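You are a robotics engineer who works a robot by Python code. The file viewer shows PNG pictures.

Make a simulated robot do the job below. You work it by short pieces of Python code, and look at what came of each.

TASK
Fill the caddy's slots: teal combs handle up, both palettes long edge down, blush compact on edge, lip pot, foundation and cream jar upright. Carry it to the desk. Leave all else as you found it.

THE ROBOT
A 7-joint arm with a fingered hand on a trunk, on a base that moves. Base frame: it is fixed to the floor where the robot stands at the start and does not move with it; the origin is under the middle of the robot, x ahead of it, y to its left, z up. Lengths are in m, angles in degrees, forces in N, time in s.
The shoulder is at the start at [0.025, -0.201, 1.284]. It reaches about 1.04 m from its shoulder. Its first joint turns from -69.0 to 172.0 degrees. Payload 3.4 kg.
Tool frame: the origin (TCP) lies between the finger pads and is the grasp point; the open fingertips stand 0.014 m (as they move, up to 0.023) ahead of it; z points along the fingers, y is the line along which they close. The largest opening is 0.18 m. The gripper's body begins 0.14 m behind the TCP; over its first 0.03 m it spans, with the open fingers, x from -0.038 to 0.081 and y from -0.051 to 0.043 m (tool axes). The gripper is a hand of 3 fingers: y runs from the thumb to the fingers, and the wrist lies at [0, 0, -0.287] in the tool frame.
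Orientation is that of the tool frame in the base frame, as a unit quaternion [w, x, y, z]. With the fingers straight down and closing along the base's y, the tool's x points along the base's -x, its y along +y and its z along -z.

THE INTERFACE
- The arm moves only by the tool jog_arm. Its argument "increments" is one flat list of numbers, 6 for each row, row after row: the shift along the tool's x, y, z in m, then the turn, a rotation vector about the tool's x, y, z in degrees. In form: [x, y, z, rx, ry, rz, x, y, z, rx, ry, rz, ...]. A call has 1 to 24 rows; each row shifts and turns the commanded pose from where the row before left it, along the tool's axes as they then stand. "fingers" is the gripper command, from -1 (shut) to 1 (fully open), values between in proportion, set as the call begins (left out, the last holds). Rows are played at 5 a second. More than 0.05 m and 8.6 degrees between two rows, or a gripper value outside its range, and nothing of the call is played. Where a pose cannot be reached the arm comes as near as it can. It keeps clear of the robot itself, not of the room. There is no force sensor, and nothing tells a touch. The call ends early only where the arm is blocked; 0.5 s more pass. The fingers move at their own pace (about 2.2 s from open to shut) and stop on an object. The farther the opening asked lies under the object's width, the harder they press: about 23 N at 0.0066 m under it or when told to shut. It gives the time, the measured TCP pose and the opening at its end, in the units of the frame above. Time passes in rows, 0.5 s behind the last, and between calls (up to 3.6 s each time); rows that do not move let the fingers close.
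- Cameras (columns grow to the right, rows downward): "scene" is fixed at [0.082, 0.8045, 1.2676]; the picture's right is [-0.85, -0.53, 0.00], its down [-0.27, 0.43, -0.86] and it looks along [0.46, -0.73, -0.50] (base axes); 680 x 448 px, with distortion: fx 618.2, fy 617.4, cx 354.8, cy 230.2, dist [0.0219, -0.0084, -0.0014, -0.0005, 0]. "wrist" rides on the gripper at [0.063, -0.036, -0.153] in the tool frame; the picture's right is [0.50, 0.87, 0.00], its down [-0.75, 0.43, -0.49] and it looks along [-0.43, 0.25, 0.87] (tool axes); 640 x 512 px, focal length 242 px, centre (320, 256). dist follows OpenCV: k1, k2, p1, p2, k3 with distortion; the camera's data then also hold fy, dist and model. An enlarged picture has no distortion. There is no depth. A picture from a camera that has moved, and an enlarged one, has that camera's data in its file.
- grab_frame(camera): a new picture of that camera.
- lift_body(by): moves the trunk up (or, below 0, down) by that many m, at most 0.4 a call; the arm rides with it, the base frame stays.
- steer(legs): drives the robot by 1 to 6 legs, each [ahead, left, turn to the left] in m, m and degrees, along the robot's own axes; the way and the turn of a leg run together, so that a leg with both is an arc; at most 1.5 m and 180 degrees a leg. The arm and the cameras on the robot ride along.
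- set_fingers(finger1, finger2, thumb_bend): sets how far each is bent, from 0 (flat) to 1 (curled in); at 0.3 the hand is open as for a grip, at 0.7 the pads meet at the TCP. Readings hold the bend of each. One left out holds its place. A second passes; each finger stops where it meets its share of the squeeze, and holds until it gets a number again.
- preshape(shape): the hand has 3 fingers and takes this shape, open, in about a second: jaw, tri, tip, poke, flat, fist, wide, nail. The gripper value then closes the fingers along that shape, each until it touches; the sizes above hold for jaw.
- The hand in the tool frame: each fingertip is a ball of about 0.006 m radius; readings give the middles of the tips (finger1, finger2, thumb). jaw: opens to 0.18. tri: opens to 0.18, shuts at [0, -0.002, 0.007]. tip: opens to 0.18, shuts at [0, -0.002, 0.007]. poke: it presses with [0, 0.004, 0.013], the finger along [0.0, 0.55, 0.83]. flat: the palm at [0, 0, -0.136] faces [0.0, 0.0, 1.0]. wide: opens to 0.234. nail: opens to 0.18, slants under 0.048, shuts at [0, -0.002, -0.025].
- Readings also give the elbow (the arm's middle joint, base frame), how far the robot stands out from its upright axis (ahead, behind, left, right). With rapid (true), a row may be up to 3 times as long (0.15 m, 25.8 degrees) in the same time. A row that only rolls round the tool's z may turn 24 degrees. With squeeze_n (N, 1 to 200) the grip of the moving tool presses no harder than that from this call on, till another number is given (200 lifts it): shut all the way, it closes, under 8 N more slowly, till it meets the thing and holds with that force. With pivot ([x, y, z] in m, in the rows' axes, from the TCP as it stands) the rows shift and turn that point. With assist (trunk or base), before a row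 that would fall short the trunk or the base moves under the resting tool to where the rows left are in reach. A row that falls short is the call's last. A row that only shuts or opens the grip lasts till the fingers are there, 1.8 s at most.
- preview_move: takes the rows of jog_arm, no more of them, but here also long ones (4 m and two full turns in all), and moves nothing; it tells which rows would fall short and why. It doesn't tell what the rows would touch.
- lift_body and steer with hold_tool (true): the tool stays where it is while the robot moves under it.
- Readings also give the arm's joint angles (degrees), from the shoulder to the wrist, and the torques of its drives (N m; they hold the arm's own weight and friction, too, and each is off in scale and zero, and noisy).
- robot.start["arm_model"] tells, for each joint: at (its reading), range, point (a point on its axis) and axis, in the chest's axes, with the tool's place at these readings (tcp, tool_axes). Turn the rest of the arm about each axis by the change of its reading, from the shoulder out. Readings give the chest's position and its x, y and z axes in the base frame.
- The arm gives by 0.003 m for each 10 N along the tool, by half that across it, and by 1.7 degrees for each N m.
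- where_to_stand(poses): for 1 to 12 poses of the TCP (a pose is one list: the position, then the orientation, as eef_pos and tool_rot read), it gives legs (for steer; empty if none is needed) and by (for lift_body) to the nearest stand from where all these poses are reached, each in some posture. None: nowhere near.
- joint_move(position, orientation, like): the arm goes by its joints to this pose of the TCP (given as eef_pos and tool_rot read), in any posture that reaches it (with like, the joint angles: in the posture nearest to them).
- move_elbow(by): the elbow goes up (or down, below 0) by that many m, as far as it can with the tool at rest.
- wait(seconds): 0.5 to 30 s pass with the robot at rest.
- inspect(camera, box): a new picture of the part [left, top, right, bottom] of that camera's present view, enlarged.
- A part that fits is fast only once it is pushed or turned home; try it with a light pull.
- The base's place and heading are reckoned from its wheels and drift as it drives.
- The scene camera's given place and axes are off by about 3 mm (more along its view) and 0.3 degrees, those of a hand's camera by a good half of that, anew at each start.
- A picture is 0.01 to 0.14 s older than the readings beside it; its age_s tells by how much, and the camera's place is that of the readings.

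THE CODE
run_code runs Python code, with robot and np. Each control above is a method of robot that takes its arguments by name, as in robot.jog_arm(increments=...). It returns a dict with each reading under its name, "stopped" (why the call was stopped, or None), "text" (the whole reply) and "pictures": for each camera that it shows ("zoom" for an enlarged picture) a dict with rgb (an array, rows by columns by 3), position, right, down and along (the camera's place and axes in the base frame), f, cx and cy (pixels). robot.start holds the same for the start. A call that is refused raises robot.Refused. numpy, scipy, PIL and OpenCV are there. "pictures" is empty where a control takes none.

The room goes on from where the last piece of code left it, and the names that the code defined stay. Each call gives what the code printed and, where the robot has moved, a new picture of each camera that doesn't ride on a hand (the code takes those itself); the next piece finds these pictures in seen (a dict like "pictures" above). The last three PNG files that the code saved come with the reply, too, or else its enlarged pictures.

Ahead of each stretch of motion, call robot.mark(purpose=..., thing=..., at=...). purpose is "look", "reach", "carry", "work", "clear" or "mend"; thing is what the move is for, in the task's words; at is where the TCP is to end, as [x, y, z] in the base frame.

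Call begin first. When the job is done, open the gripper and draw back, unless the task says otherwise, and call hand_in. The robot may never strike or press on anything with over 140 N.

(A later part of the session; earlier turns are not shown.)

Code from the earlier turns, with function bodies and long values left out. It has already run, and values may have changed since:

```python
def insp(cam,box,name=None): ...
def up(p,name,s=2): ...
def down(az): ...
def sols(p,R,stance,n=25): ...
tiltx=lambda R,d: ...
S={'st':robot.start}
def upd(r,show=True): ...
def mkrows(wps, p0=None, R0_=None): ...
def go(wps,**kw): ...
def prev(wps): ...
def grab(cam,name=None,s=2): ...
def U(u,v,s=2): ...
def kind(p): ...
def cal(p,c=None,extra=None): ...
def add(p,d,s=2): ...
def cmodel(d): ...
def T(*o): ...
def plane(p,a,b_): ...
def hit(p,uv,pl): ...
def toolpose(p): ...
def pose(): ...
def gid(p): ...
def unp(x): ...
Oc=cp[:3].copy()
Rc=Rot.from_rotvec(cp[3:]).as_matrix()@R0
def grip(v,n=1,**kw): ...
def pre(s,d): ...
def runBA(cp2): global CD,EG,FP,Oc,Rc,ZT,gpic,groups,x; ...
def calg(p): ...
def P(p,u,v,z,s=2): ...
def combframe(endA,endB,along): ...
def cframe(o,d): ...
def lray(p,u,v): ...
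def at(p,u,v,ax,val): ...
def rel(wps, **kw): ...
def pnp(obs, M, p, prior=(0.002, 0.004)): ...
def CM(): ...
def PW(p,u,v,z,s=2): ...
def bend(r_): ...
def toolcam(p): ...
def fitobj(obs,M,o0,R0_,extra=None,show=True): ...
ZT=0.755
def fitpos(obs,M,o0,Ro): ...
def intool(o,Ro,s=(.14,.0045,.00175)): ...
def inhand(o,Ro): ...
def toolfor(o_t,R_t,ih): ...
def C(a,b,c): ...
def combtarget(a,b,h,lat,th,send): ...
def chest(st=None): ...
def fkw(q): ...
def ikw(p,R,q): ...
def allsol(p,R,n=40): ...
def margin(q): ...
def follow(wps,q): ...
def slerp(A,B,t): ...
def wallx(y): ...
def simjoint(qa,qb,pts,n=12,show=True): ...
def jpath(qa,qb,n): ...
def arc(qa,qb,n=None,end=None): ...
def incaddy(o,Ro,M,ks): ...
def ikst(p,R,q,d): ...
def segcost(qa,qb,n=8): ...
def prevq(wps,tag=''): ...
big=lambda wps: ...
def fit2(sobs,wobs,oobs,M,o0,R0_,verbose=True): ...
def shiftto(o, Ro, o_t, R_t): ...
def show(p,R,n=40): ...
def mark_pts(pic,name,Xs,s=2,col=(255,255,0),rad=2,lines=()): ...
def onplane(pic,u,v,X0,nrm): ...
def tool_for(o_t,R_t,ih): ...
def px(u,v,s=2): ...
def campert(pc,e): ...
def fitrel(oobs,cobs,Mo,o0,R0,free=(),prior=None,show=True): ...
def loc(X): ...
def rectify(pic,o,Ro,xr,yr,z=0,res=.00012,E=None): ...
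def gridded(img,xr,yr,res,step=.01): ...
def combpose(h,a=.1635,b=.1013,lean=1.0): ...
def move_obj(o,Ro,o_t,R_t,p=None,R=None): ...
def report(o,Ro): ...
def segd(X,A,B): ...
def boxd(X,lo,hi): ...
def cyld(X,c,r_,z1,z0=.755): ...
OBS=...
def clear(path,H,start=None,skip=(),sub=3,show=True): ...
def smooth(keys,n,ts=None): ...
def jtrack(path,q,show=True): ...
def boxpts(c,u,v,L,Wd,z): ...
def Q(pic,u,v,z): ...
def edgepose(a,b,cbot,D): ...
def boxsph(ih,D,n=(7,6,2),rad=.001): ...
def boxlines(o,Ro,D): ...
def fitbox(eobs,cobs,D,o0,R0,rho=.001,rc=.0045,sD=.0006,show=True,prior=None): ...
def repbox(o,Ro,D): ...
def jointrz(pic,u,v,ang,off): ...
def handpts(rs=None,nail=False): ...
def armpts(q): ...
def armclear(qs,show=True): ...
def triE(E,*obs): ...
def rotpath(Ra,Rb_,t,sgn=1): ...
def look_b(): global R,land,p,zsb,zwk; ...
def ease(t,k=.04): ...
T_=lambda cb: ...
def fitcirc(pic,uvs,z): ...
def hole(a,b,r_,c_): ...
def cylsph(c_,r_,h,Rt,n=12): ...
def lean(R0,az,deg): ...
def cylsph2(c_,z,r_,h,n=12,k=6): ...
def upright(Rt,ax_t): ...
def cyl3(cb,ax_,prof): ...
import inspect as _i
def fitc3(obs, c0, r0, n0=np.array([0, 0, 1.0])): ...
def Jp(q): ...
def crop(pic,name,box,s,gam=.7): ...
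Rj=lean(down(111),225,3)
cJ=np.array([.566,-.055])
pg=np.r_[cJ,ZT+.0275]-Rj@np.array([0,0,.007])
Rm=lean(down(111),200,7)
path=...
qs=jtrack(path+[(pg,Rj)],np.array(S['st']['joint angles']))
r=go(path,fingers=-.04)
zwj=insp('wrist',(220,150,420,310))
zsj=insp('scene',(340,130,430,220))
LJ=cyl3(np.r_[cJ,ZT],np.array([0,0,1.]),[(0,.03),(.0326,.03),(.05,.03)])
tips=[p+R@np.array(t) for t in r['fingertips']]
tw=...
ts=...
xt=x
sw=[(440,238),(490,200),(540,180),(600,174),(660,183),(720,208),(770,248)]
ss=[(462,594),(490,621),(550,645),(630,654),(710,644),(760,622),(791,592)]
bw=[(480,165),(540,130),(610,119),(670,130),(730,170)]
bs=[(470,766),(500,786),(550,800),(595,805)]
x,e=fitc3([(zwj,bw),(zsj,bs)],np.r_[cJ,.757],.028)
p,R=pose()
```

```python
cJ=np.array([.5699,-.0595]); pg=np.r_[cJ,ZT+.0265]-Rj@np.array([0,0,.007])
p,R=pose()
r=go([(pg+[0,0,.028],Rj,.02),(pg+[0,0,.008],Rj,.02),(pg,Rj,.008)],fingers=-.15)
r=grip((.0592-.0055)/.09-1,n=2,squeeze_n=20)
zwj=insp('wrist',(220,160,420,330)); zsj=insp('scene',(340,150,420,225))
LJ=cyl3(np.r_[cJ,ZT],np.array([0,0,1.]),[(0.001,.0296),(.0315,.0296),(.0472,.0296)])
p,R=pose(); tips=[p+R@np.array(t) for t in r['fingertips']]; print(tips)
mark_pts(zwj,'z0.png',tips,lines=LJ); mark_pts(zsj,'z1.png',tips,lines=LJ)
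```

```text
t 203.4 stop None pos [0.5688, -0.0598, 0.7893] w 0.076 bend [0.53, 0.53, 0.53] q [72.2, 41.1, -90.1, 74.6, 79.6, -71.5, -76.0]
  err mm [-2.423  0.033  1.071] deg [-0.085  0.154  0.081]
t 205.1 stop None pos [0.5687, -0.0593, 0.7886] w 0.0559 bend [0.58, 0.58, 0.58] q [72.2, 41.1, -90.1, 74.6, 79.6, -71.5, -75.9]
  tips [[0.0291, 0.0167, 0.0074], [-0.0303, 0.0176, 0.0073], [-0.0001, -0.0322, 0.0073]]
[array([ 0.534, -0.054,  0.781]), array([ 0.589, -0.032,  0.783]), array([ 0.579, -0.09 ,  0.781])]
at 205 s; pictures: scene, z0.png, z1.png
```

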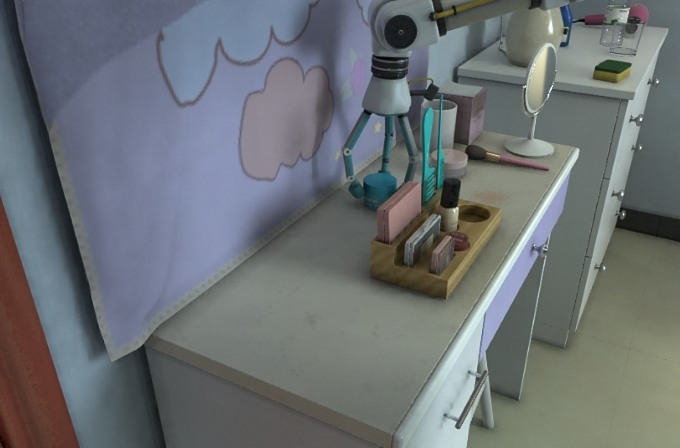

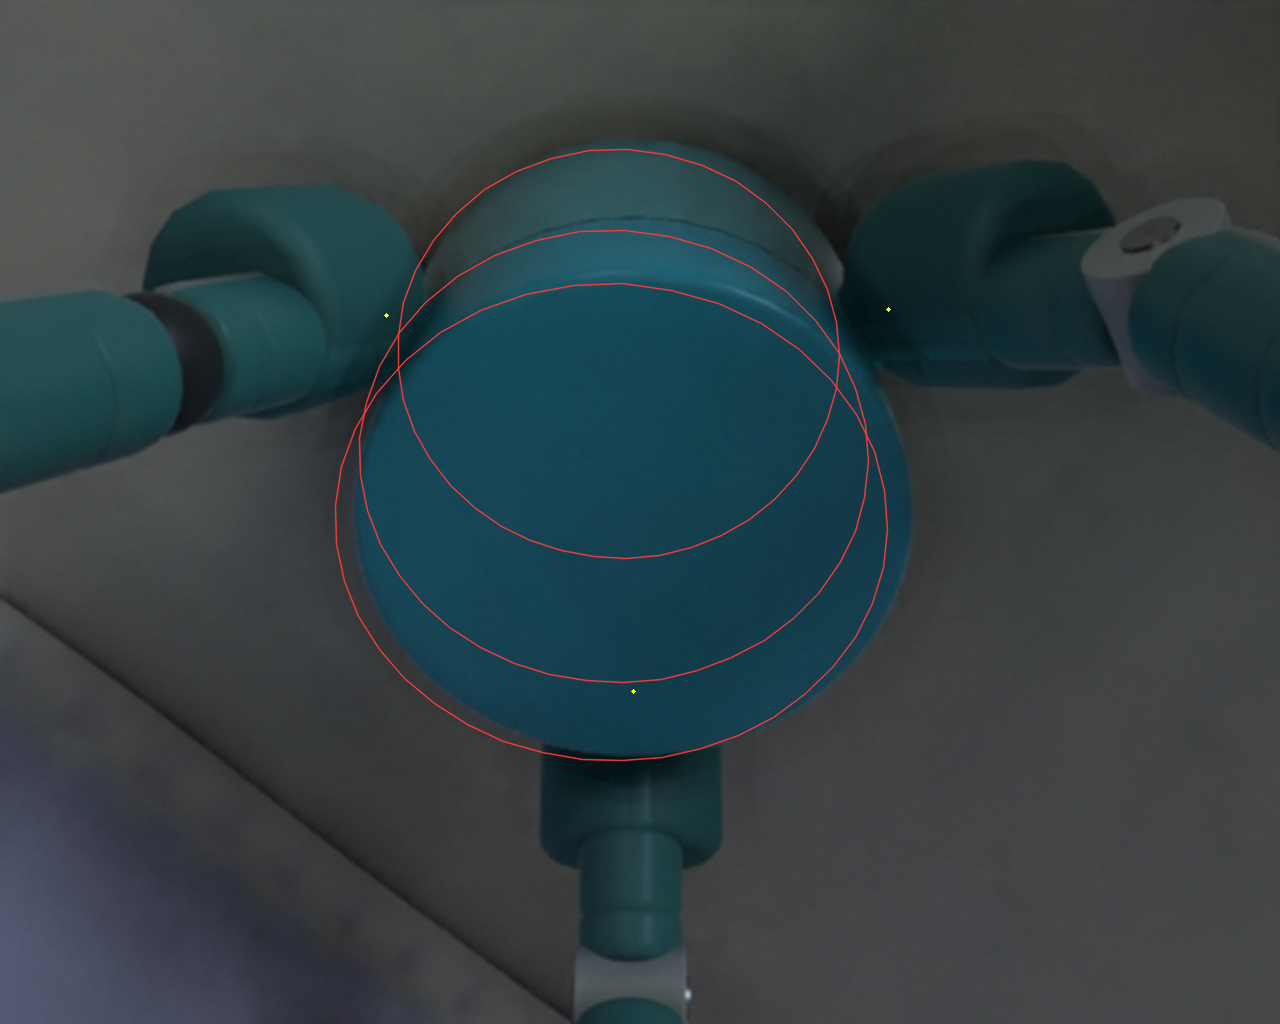

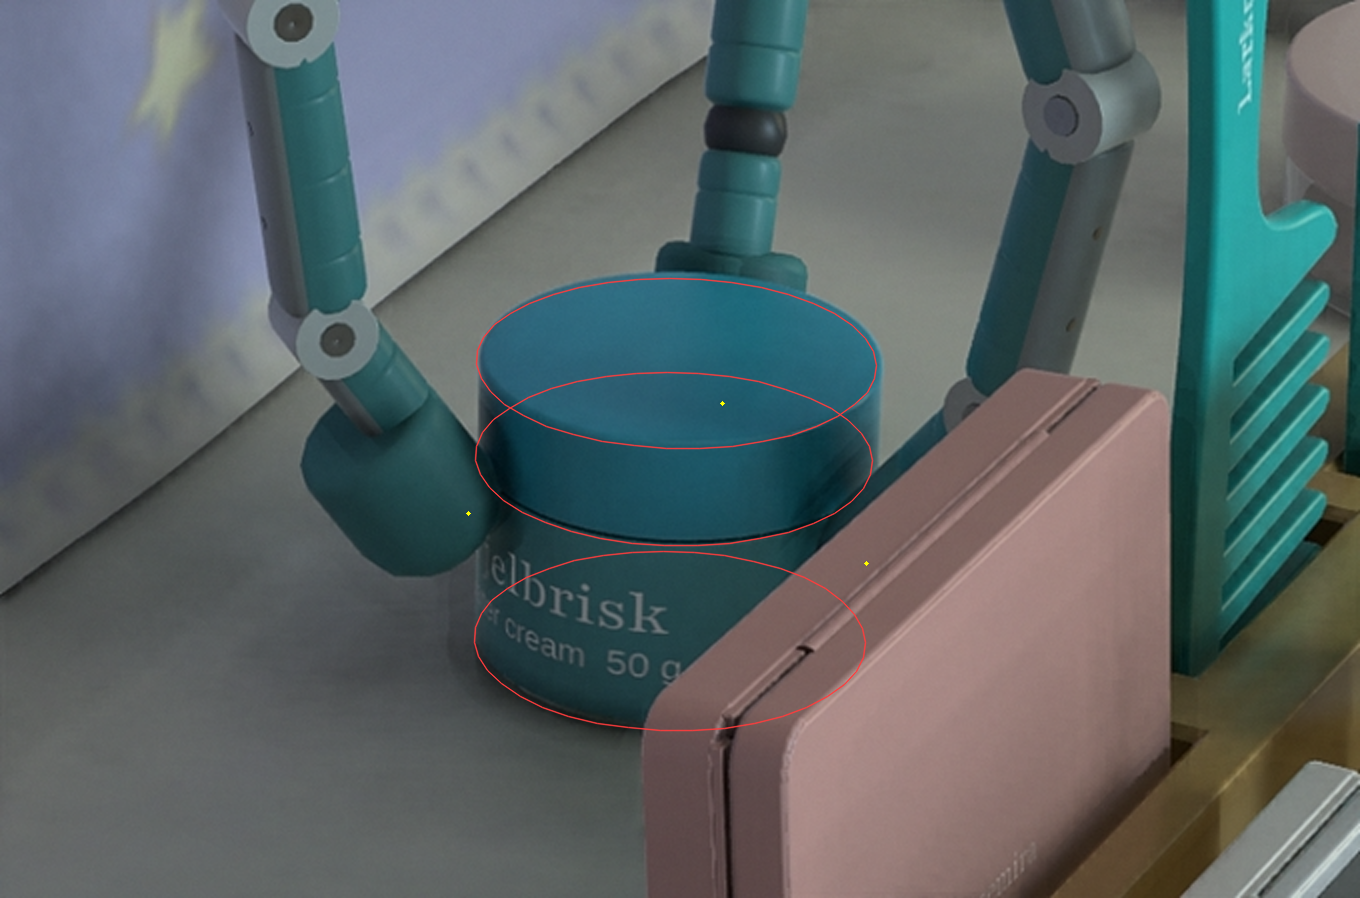

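```python
tw=[(354,500),(380,400),(440,330),(540,281),(630,270),(720,283),(820,330),(885,410),(912,510),(895,600),(830,690),(740,740),(640,756),(540,742),(440,685),(375,600)]
ts=[(479,360),(510,315),(580,283),(680,271),(780,285),(850,320),(883,365),(850,412),(780,438),(680,446),(580,432),(510,400)]
x,e=fitc3([(zwj,tw),(zsj,ts)],np.r_[cJ,.803],.0297); print(x*1000,e)
p,R=pose(); top=x[:3]; bot=np.r_[x[:2],ZT]; 
ihJ=(R.T@(bot-p),R.T@np.array([0,0,1.])); print(ihJ, R.T@(top-p))
for zt in (.8022,.803,.804):
    c_,r_=fitcirc(zwj,tw,zt); print(zt,c_*1000,r_*1000,R.T@(np.r_[c_,ZT]-p))
def jarpts():
    out=[]
    ax=ihJ[1]; u=np.cross(ax,[1,0,0]); u/=np.linalg.norm(u); v=np.cross(ax,u)
    for h in (.002,.024,.046):
        for t in np.linspace(0,2*np.pi,16,endpoint=False): out.append([*(ihJ[0]+ax*h+.0277*(u*np.cos(t)+v*np.sin(t))),.002])
    return np.array(out)
HJ=np.vstack([handpts([.034]*3),jarpts()])
hov=C(.2029,.0396,.045)-R@ihJ[0]; print(hov)
OBS.pop('cream',None)
keys=[(p,R),(p+[0,0,.012],R),(p+[-.003,-.02,.045],R),(np.array([.54,-.145,.862]),R),(np.array([.465,-.185,.868]),R),(np.array([.395,-.145,.866]),R),(np.array([.383,-.085,.855]),R),(hov+[-.002,-.003,.006],R),(hov,R)]
ts_=np.array([0,1.5,3,5.3,7.3,9.3,11.2,13,14]); path=smooth(keys,14,ts_/14)
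clear(path,HJ); qs=jtrack(path,np.array(S['st']['joint angles'])); armclear(qs)
print([round(np.linalg.norm(r_[:3]),3) for r_ in mkrows(path)])
```

```text
[567.618 -59.169 803.332  29.82 ] [-0.58  0.14  0.45  0.44  0.35  0.38  0.69  0.32  0.16  0.08  0.15 -0.16 -0.63 -0.75 -1.14 -1.03  1.14  0.37  0.94  1.24  0.13 -1.68 -1.06 -0.51 -0.13 -0.01
  0.3   0.41  0.04]
(array([ 0.001, -0.   ,  0.034]), array([-0.044,  0.021, -0.999])) [-0.002  0.001 -0.014]
0.8022 [567.35  -58.827] 29.95827394007803 [0.001 0.    0.034]
0.803 [567.049 -59.19 ] 29.78044703179164 [ 0.001 -0.     0.034]
0.804 [566.674 -59.644] 29.55816339645325 [ 0.002 -0.     0.034]
[ 0.393 -0.055  0.837]
{'front': (13, 13, 60), 'back': (12, 13, 63), 'tail': (17, 10, 23), 'wide': (7, 13, 23), 'wall': (34, 0, 57), 'table': (2, 0, 60), 'powder': (40, 6, 60), 'pink': (40, 13, 28), 'navy': (59, 13, 33), 'lip': (59, 13, 68), 'found': (5, 13, 29)}
[ 0.567 -0.06   0.795] [ 73.  41. -90.  75.  80. -72. -76.] 0 dq 1
[ 0.566 -0.063  0.81 ] [ 74.  42. -90.  76.  80. -73. -76.] 0 dq 1
[ 0.564 -0.08   0.834] [ 75.  45. -89.  78.  81. -75. -77.] 0 dq 2
[ 0.557 -0.106  0.849] [ 76.  48. -88.  79.  82. -76. -79.] 0 dq 3
[ 0.545 -0.137  0.86 ] [ 77.  52. -88.  81.  83. -77. -81.] 0 dq 4
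[ 0.52  -0.163  0.865] [ 77.  57. -88.  86.  83. -77. -81.] 0 dq 5
[ 0.477 -0.183  0.868] [ 76.  64. -88.  94.  83. -76. -80.] 0 dq 9
[ 0.436 -0.178  0.868] [ 75.  69. -89. 103.  81. -75. -76.] 0 dq 9
[ 0.4   -0.153  0.866] [ 74.  73. -89. 112.  79. -75. -70.] 0 dq 9
[ 0.388 -0.123  0.863] [ 73.  72. -90. 117.  77. -75. -65.] 0 dq 5
[ 0.383 -0.09   0.856] [ 72.  70. -91. 119.  75. -75. -60.] 0 dq 5
[ 0.386 -0.07   0.85 ] [ 72.  68. -91. 119.  74. -75. -57.] 0 dq 3
[ 0.391 -0.058  0.843] [ 71.  66. -91. 119.  73. -75. -56.] 0 dq 2
[ 0.393 -0.055  0.837] [ 71.  65. -92. 118.  72. -74. -56.] 0 dq 1
arm {'tail': (74, 0, 9), 'wide': (61, 0, 9), 'wall': (47, 0, 11)}
[np.float64(0.006), np.float64(0.015), np.float64(0.029), np.float64(0.031), np.float64(0.035), np.float64(0.036), np.float64(0.048), np.float64(0.041), np.float64(0.044), np.float64(0.032), np.float64(0.034), np.float64(0.021), np.float64(0.014), np.float64(0.007)]
at 205 s; pictures: none, as the robot has not moved
```

```python
robot.mark(purpose='carry',thing='cream jar',at=[float(x) for x in hov-[0,0,.031]])
r=go(path)
print(r['fingertips'])
zwk=insp('wrist',(200,120,440,330)); zsk=insp('scene',(435,165,515,245))
p,R=pose(); tips=[p+R@np.array(t) for t in r['fingertips']]
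LJ=cyl3(p+R@ihJ[0],R@ihJ[1],[(0.001,.0297),(.0315,.0297),(.048,.0297)])+[hole(.2029,.0396,.031,.0315)]
Mc=CM()
mark_pts(zwk,'z0.png',tips+list(Mc.values()),lines=LJ); mark_pts(zsk,'z1.png',tips+list(Mc.values()),lines=LJ)
print(loc(p+R@ihJ[0])*1000,R@ihJ[1]); print(Mc.keys())
```

```text
t 208.5 stop None pos [0.3936, -0.0555, 0.8359] w 0.0562 bend [0.58, 0.58, 0.58] q [69.9, 64.8, -90.8, 117.9, 71.5, -74.0, -55.5]
  err mm [ 2.008  0.056 -0.664] deg [ 0.199 -0.289 -0.019]
[[0.0291, 0.0167, 0.0074], [-0.0303, 0.0176, 0.0073], [-0.0001, -0.0322, 0.0073]]
[202.858  41.786  44.343] [-0.005 -0.003  1.   ]
dict_keys(['nfb', 'nft', 'nm1', 'nm0', 'nm2', 'nb2', 'nb0', 'fb2', 'fm2', 'fm1', 'ffb', 'fft', 'fb0', 'fm0', 'sh_nf', 'sh_nb', 'sh_ff', 'sh_fb', 'lo_nf', 'lo_nb', 'lo_ff', 'lo_fb', 'bk_nf', 'bk_nb', 'bk_ff', 'bk_fb', 'c1_nf', 'c1_nb', 'c1_ff', 'c1_fb', 'c2_nf', 'c2_nb', 'c2_ff', 'c2_fb'])
at 208 s; pictures: scene, z0.png, z1.png
```

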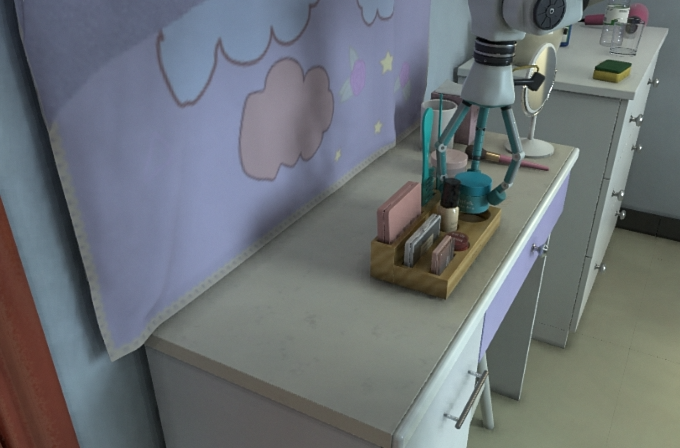

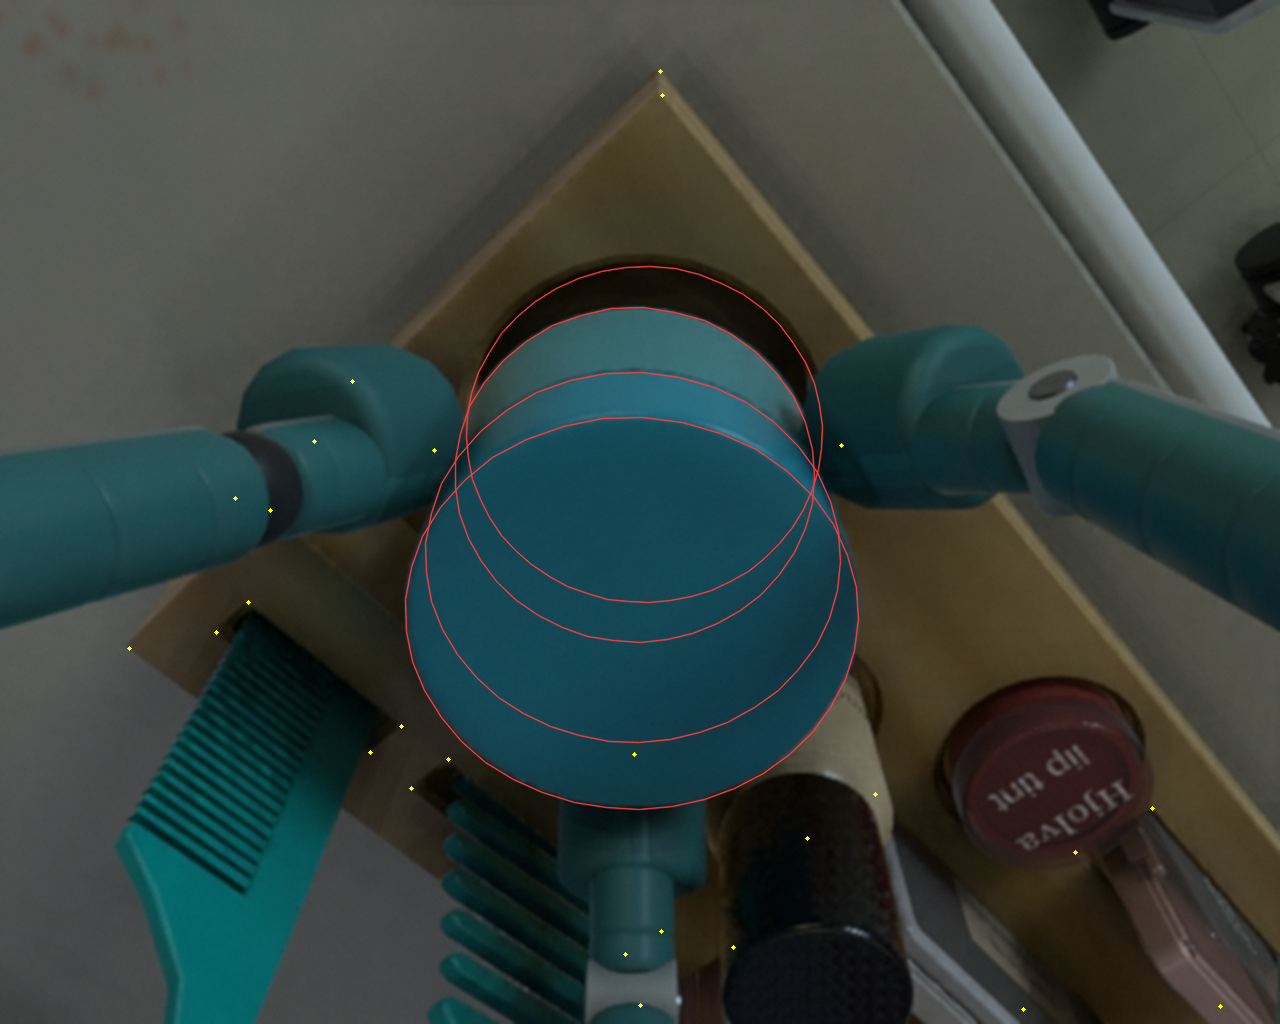

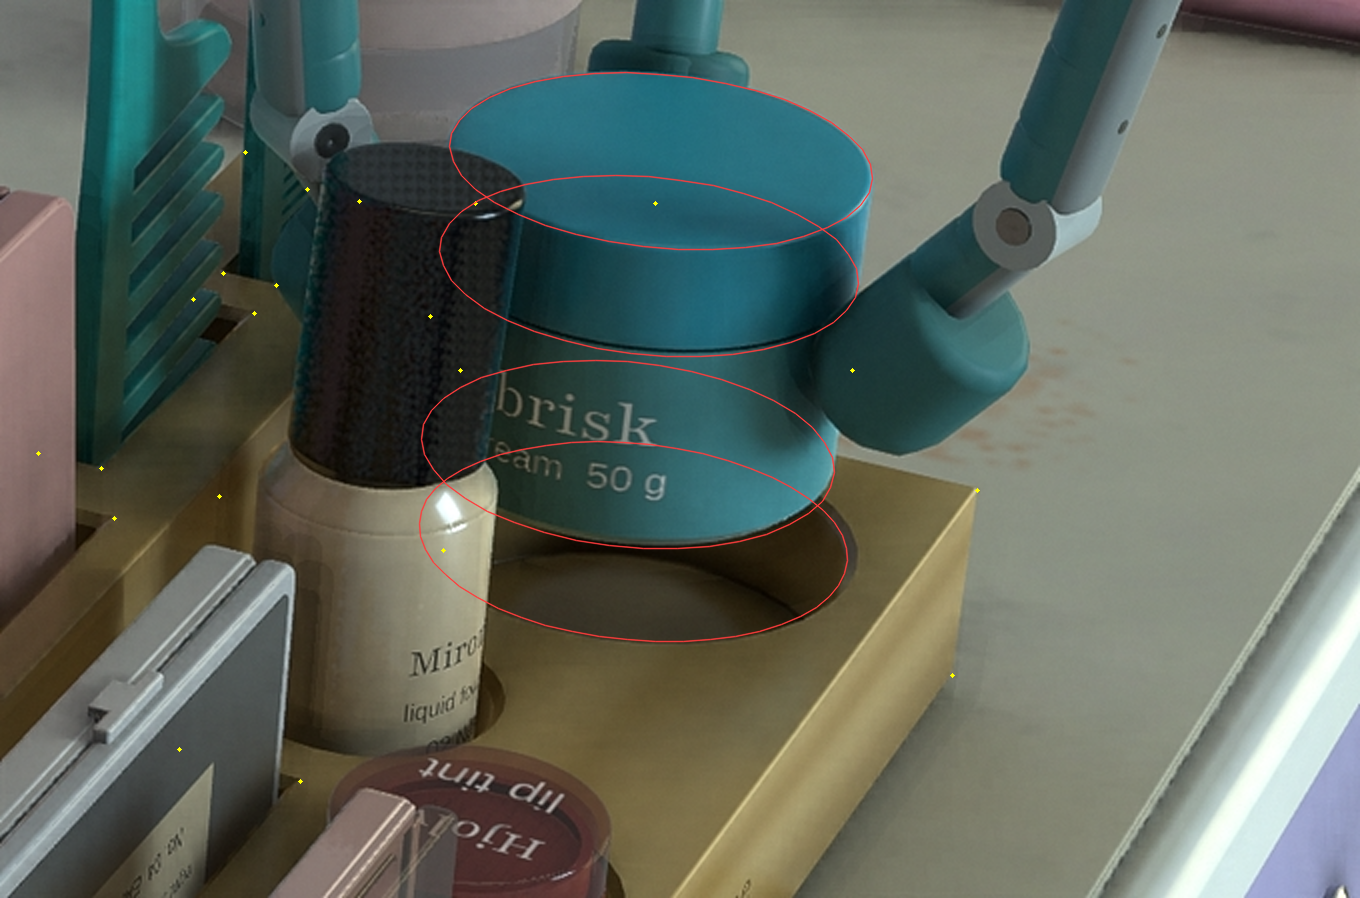

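```python
crop(zwk,'z0.png',(220,110,430,230),6,.5)
crop(zsk,'z1.png',(225,220,445,340),6,.6)
```

```text
at 208 s; pictures: z0.png, z1.png
```

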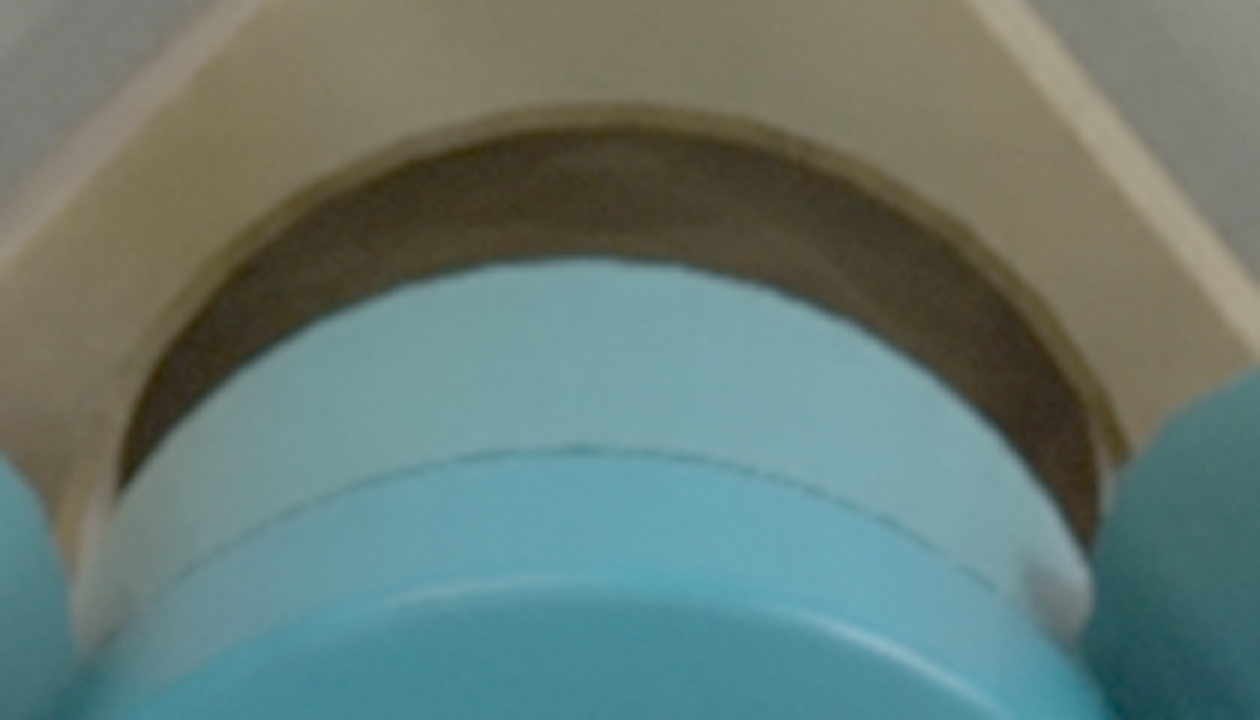

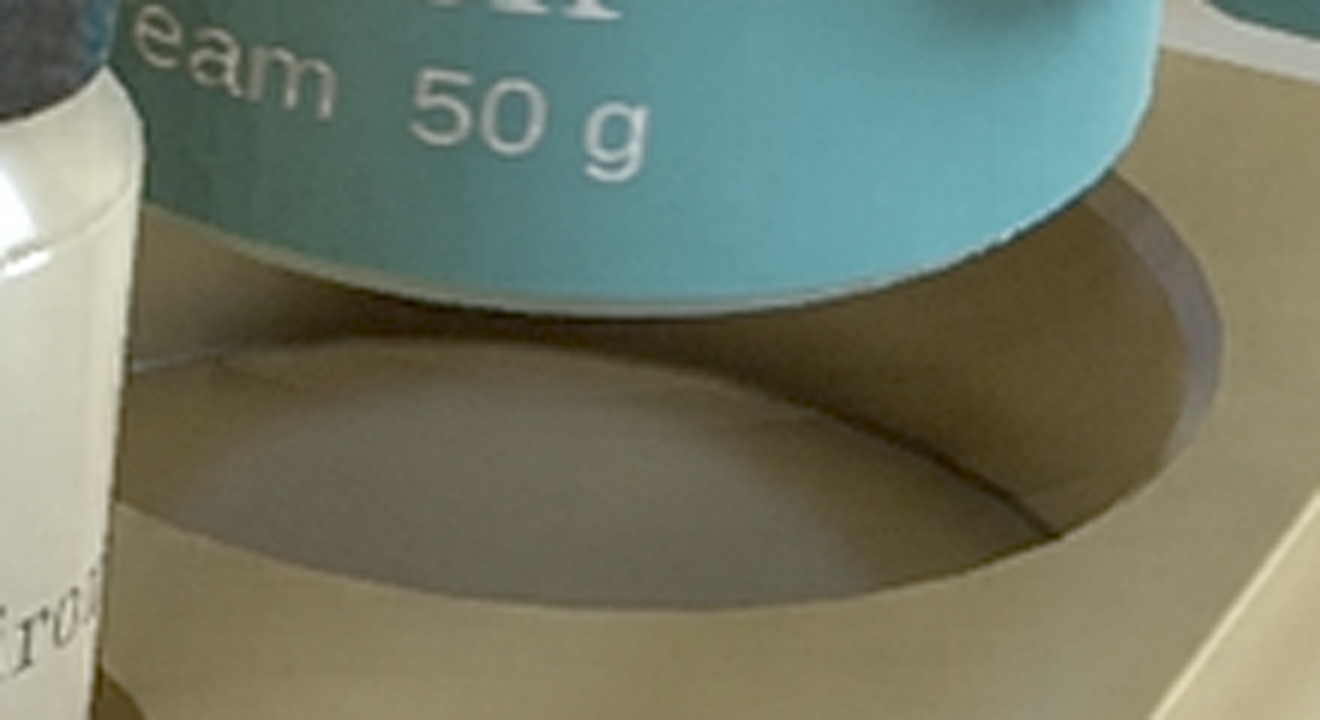

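```python
def c2(uvs,box,s): return [((box[0]+(u+.5)/s)*2-.5,(box[1]+(v+.5)/s)*2-.5) for u,v in uvs]
bw_=(220,110); bs_=(225,220)
inner=c2([(115,495),(140,405),(195,320),(280,235),(400,165),(520,132),(610,126),(720,138),(850,180),(960,260),(1050,360),(1095,450),(1098,520)],bw_,6)
outer=c2([(170,315),(270,212),(400,140),(520,107),(610,100),(730,113),(860,157),(980,243),(1075,355),(1130,450)],bw_,6)
foot=c2([(160,440),(230,375),(330,315),(450,272),(590,255),(720,272),(850,325),(950,395),(1030,480)],bw_,6)
ci,ri=fitcirc(zwk,inner,Oc[2]+.030); co,ro=fitcirc(zwk,outer,Oc[2]+.0315); cf,rf=fitcirc(zwk,foot,Oc[2]+.0443+.002)
for c_,r_ in ((ci,ri),(co,ro),(cf,rf)): print(loc(np.r_[c_,Oc[2]])*1000,r_*1000)
outs=c2([(120,500),(250,550),(420,592),(640,610),(850,597),(1000,560),(1120,500),(1190,430),(1224,345),(1200,260),(1120,170)],bs_,6)
foots=c2([(145,205),(300,262),(450,295),(620,306),(800,292),(950,255),(1080,185)],bs_,6)
co2,ro2=fitcirc(zsk,outs,Oc[2]+.0315); print(loc(np.r_[co2,Oc[2]])*1000,ro2*1000)
for h in (.044,.046,.048):
    cf2,rf2=fitcirc(zsk,foots,Oc[2]+h); print(h,loc(np.r_[cf2,Oc[2]])*1000,rf2*1000)
fl=c2([(135,372),(280,345),(450,338),(620,355),(780,398),(920,450),(1055,535)],bs_,6)
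for h in (.010,.012,.014):
    cf2,rf2=fitcirc(zsk,fl,Oc[2]+h); print('floor',h,loc(np.r_[cf2,Oc[2]])*1000,rf2*1000)
```

```text
[204.495  38.622   0.   ] 29.589119641733255
[204.065  38.768   0.   ] 31.536160559807215
[203.522  41.323   0.   ] 29.53061591150648
[204.011  40.14    0.   ] 32.6589948582985
0.044 [206.106  42.631   0.   ] 28.459463742423846
0.046 [202.339  41.483   0.   ] 28.33775697919512
0.048 [198.573  40.334   0.   ] 28.216050215961328
floor 0.01 [207.312  41.359   0.   ] 30.911822335548898
floor 0.012 [203.796  40.294   0.   ] 30.78858731041911
floor 0.014 [200.279  39.228   0.   ] 30.665352285276928
at 208 s; pictures: none, as the robot has not moved
```

```python
p,R=pose(); Ru=upright(R,ihJ[1]); dR=Ru@R.T
off=-(Ru@ihJ[0]-R@ihJ[0])
d=lambda c_: Rc@np.array([.0003,-.0021,c_])+off
tq0=np.array(S['st']['joint torques'])
r=rel([(d(-.005),dR,.004),(d(-.017),dR,.004),(d(-.0295),dR,.0045)])
q=np.array(r['joint angles']); J=Jp(q); dt=np.array(r['joint torques'])-tq0; print(r['fingertips'],'Fz',-(J[2]@dt)/(J[2]@J[2]))
zwk=insp('wrist',(200,120,440,330)); zsk=insp('scene',(435,165,515,245))
p,R=pose(); tips=[p+R@np.array(t) for t in r['fingertips']]
LJ=cyl3(p+R@ihJ[0],R@ihJ[1],[(.0315,.0297),(.048,.0297)])
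mark_pts(zwk,'z0.png',tips,lines=LJ); mark_pts(zsk,'z1.png',tips,lines=LJ)
print(loc(p+R@ihJ[0])*1000,R@ihJ[1],[loc(t)*1000 for t in tips])
```

```text
t 210.4 stop None pos [0.3934, -0.0532, 0.8052] w 0.0562 bend [0.58, 0.58, 0.57] q [67.2, 63.4, -91.9, 115.6, 69.2, -71.6, -55.5]
  err mm [ 0.579  2.609 -0.607] deg [ 0.157  0.109 -0.101]
[[0.0291, 0.0167, 0.0074], [-0.0285, 0.0169, 0.0073], [-0.0001, -0.0322, 0.0073]] Fz 0.31687774856296824
[200.493  40.365  14.236] [ 0.002 -0.003  1.   ] [array([193.685,   7.169,  39.994]), array([176.25 ,  62.006,  42.58 ]), array([231.568,  49.698,  40.171])]
at 210 s; pictures: scene, z0.png, z1.png
```

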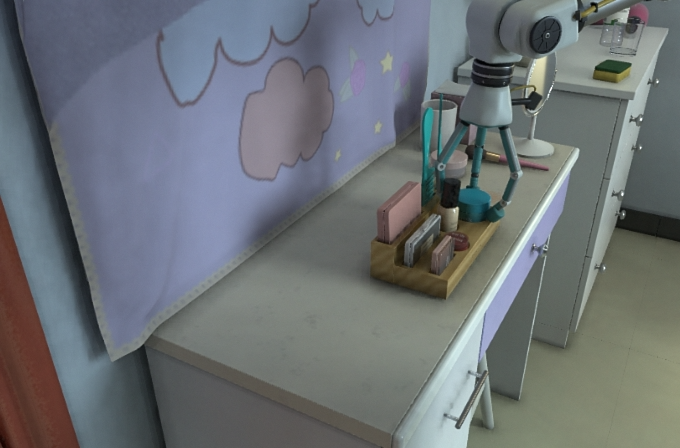

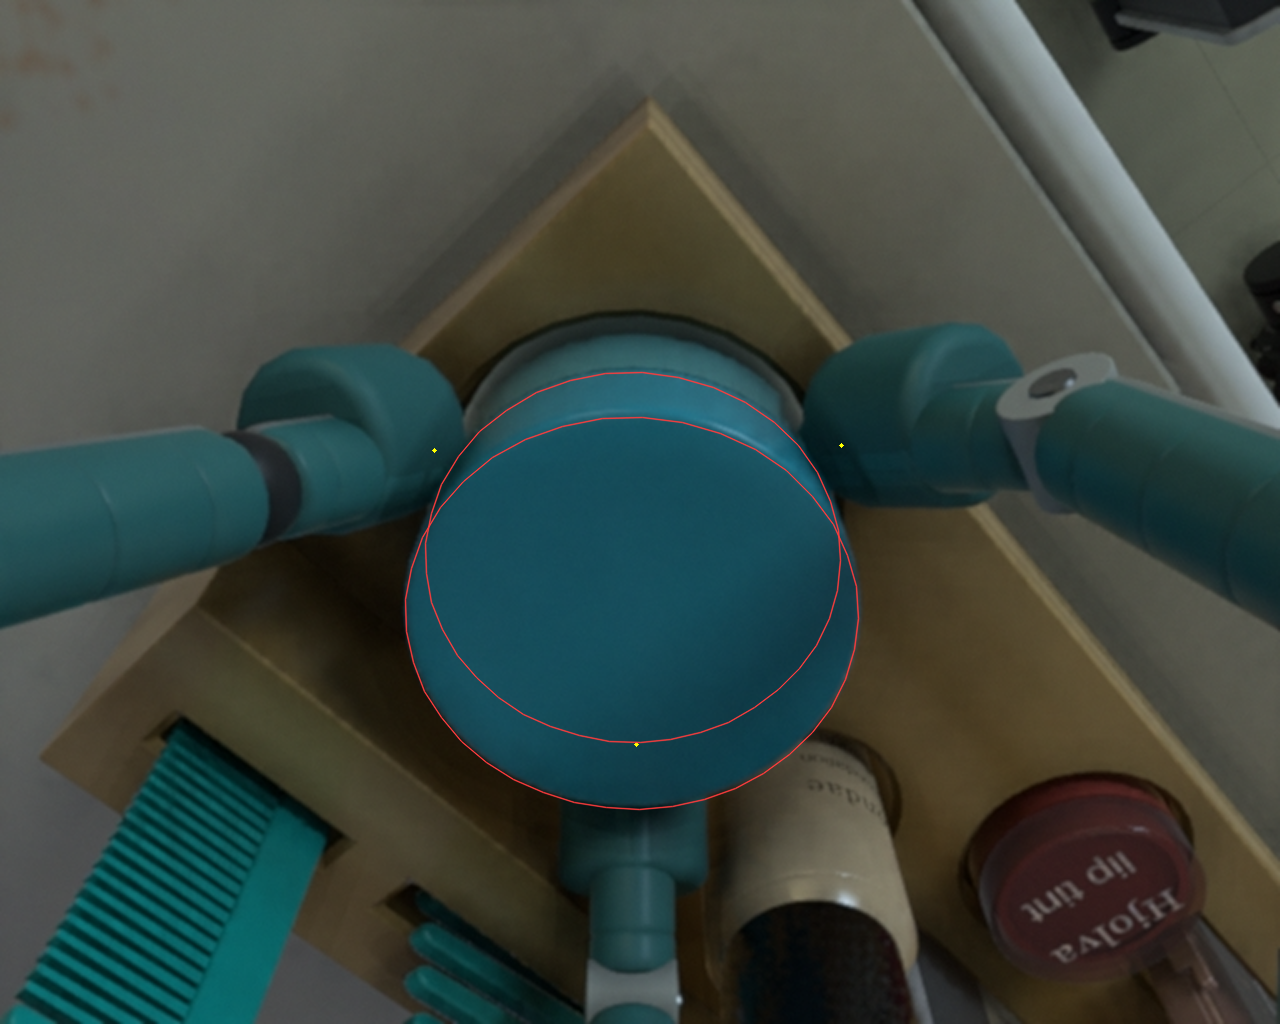

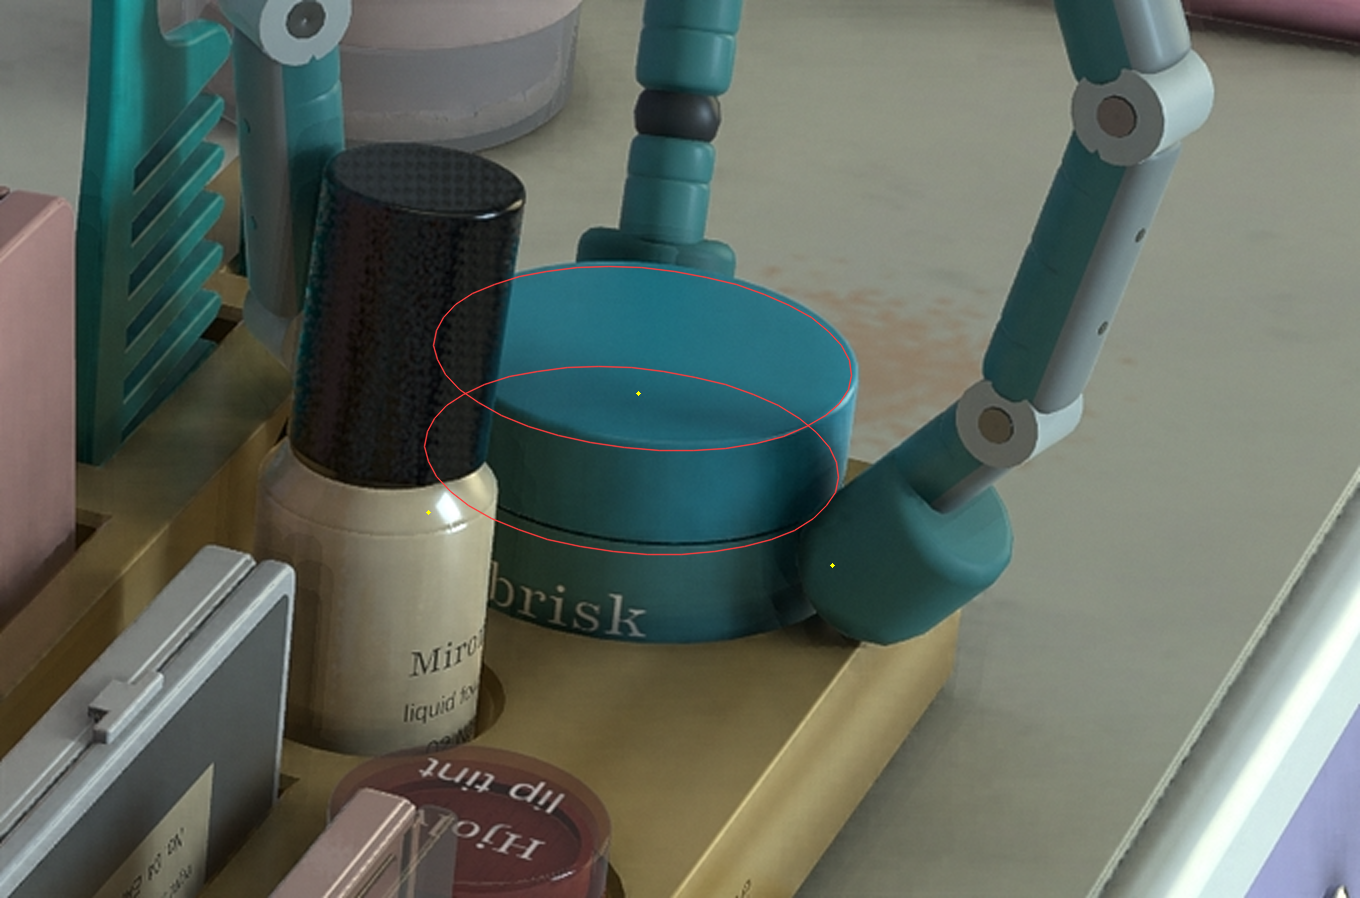

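```python
r=rel([((0,0,-.0008),None,.002)])
robot.mark(purpose='clear',thing='cream jar',at=[float(x) for x in pose()[0]+[0,0,.08]])
r=grip(-.265,n=2)
zwk=insp('wrist',(200,120,440,330)); zsk=insp('scene',(355,90,535,305))
up(zwk,'z0.png',2); up(zsk,'z1.png',2)
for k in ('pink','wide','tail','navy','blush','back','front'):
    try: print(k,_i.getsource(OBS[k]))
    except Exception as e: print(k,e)
```

```text
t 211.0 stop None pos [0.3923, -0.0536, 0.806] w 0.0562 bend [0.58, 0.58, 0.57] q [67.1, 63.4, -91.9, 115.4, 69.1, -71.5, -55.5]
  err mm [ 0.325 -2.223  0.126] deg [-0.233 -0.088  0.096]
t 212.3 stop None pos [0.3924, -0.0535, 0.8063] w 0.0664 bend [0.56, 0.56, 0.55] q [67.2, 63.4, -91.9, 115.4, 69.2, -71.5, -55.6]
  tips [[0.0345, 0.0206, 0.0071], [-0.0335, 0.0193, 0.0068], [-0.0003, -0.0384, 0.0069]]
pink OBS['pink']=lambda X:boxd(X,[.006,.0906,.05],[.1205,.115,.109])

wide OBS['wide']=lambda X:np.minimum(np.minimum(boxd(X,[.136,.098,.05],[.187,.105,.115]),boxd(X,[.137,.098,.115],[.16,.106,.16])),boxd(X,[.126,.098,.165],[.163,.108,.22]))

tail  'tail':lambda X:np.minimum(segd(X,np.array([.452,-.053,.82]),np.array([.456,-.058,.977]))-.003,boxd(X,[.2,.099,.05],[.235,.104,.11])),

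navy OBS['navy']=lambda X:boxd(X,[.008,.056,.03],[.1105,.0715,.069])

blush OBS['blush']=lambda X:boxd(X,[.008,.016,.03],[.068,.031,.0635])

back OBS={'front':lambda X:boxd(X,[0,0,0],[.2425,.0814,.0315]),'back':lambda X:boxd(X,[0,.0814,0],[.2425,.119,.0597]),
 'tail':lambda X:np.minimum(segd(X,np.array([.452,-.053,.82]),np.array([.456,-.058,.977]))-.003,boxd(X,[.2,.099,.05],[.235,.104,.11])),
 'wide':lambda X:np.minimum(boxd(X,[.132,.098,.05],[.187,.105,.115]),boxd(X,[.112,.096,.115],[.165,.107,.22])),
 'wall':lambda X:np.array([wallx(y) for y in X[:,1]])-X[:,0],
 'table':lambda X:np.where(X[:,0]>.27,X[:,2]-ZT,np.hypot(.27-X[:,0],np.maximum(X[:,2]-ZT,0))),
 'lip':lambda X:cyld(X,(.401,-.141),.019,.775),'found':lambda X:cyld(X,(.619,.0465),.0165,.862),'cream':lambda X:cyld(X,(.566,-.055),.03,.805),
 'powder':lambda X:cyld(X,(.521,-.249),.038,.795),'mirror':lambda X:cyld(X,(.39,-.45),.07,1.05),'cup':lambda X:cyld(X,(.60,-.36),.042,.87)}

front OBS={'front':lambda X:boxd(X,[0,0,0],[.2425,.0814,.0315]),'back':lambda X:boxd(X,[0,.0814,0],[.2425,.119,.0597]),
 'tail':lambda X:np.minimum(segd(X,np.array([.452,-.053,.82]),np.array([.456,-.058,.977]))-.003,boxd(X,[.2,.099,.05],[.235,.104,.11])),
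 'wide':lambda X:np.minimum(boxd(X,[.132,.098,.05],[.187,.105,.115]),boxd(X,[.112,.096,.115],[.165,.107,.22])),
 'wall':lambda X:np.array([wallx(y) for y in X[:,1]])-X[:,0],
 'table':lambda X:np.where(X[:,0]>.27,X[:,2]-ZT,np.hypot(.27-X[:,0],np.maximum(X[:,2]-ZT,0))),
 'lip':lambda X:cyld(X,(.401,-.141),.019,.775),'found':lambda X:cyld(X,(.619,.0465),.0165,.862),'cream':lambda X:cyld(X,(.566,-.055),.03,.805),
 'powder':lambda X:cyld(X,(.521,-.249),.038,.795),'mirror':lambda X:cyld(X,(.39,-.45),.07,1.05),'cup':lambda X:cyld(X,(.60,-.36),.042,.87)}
at 212 s; pictures: scene, z0.png, z1.png
```

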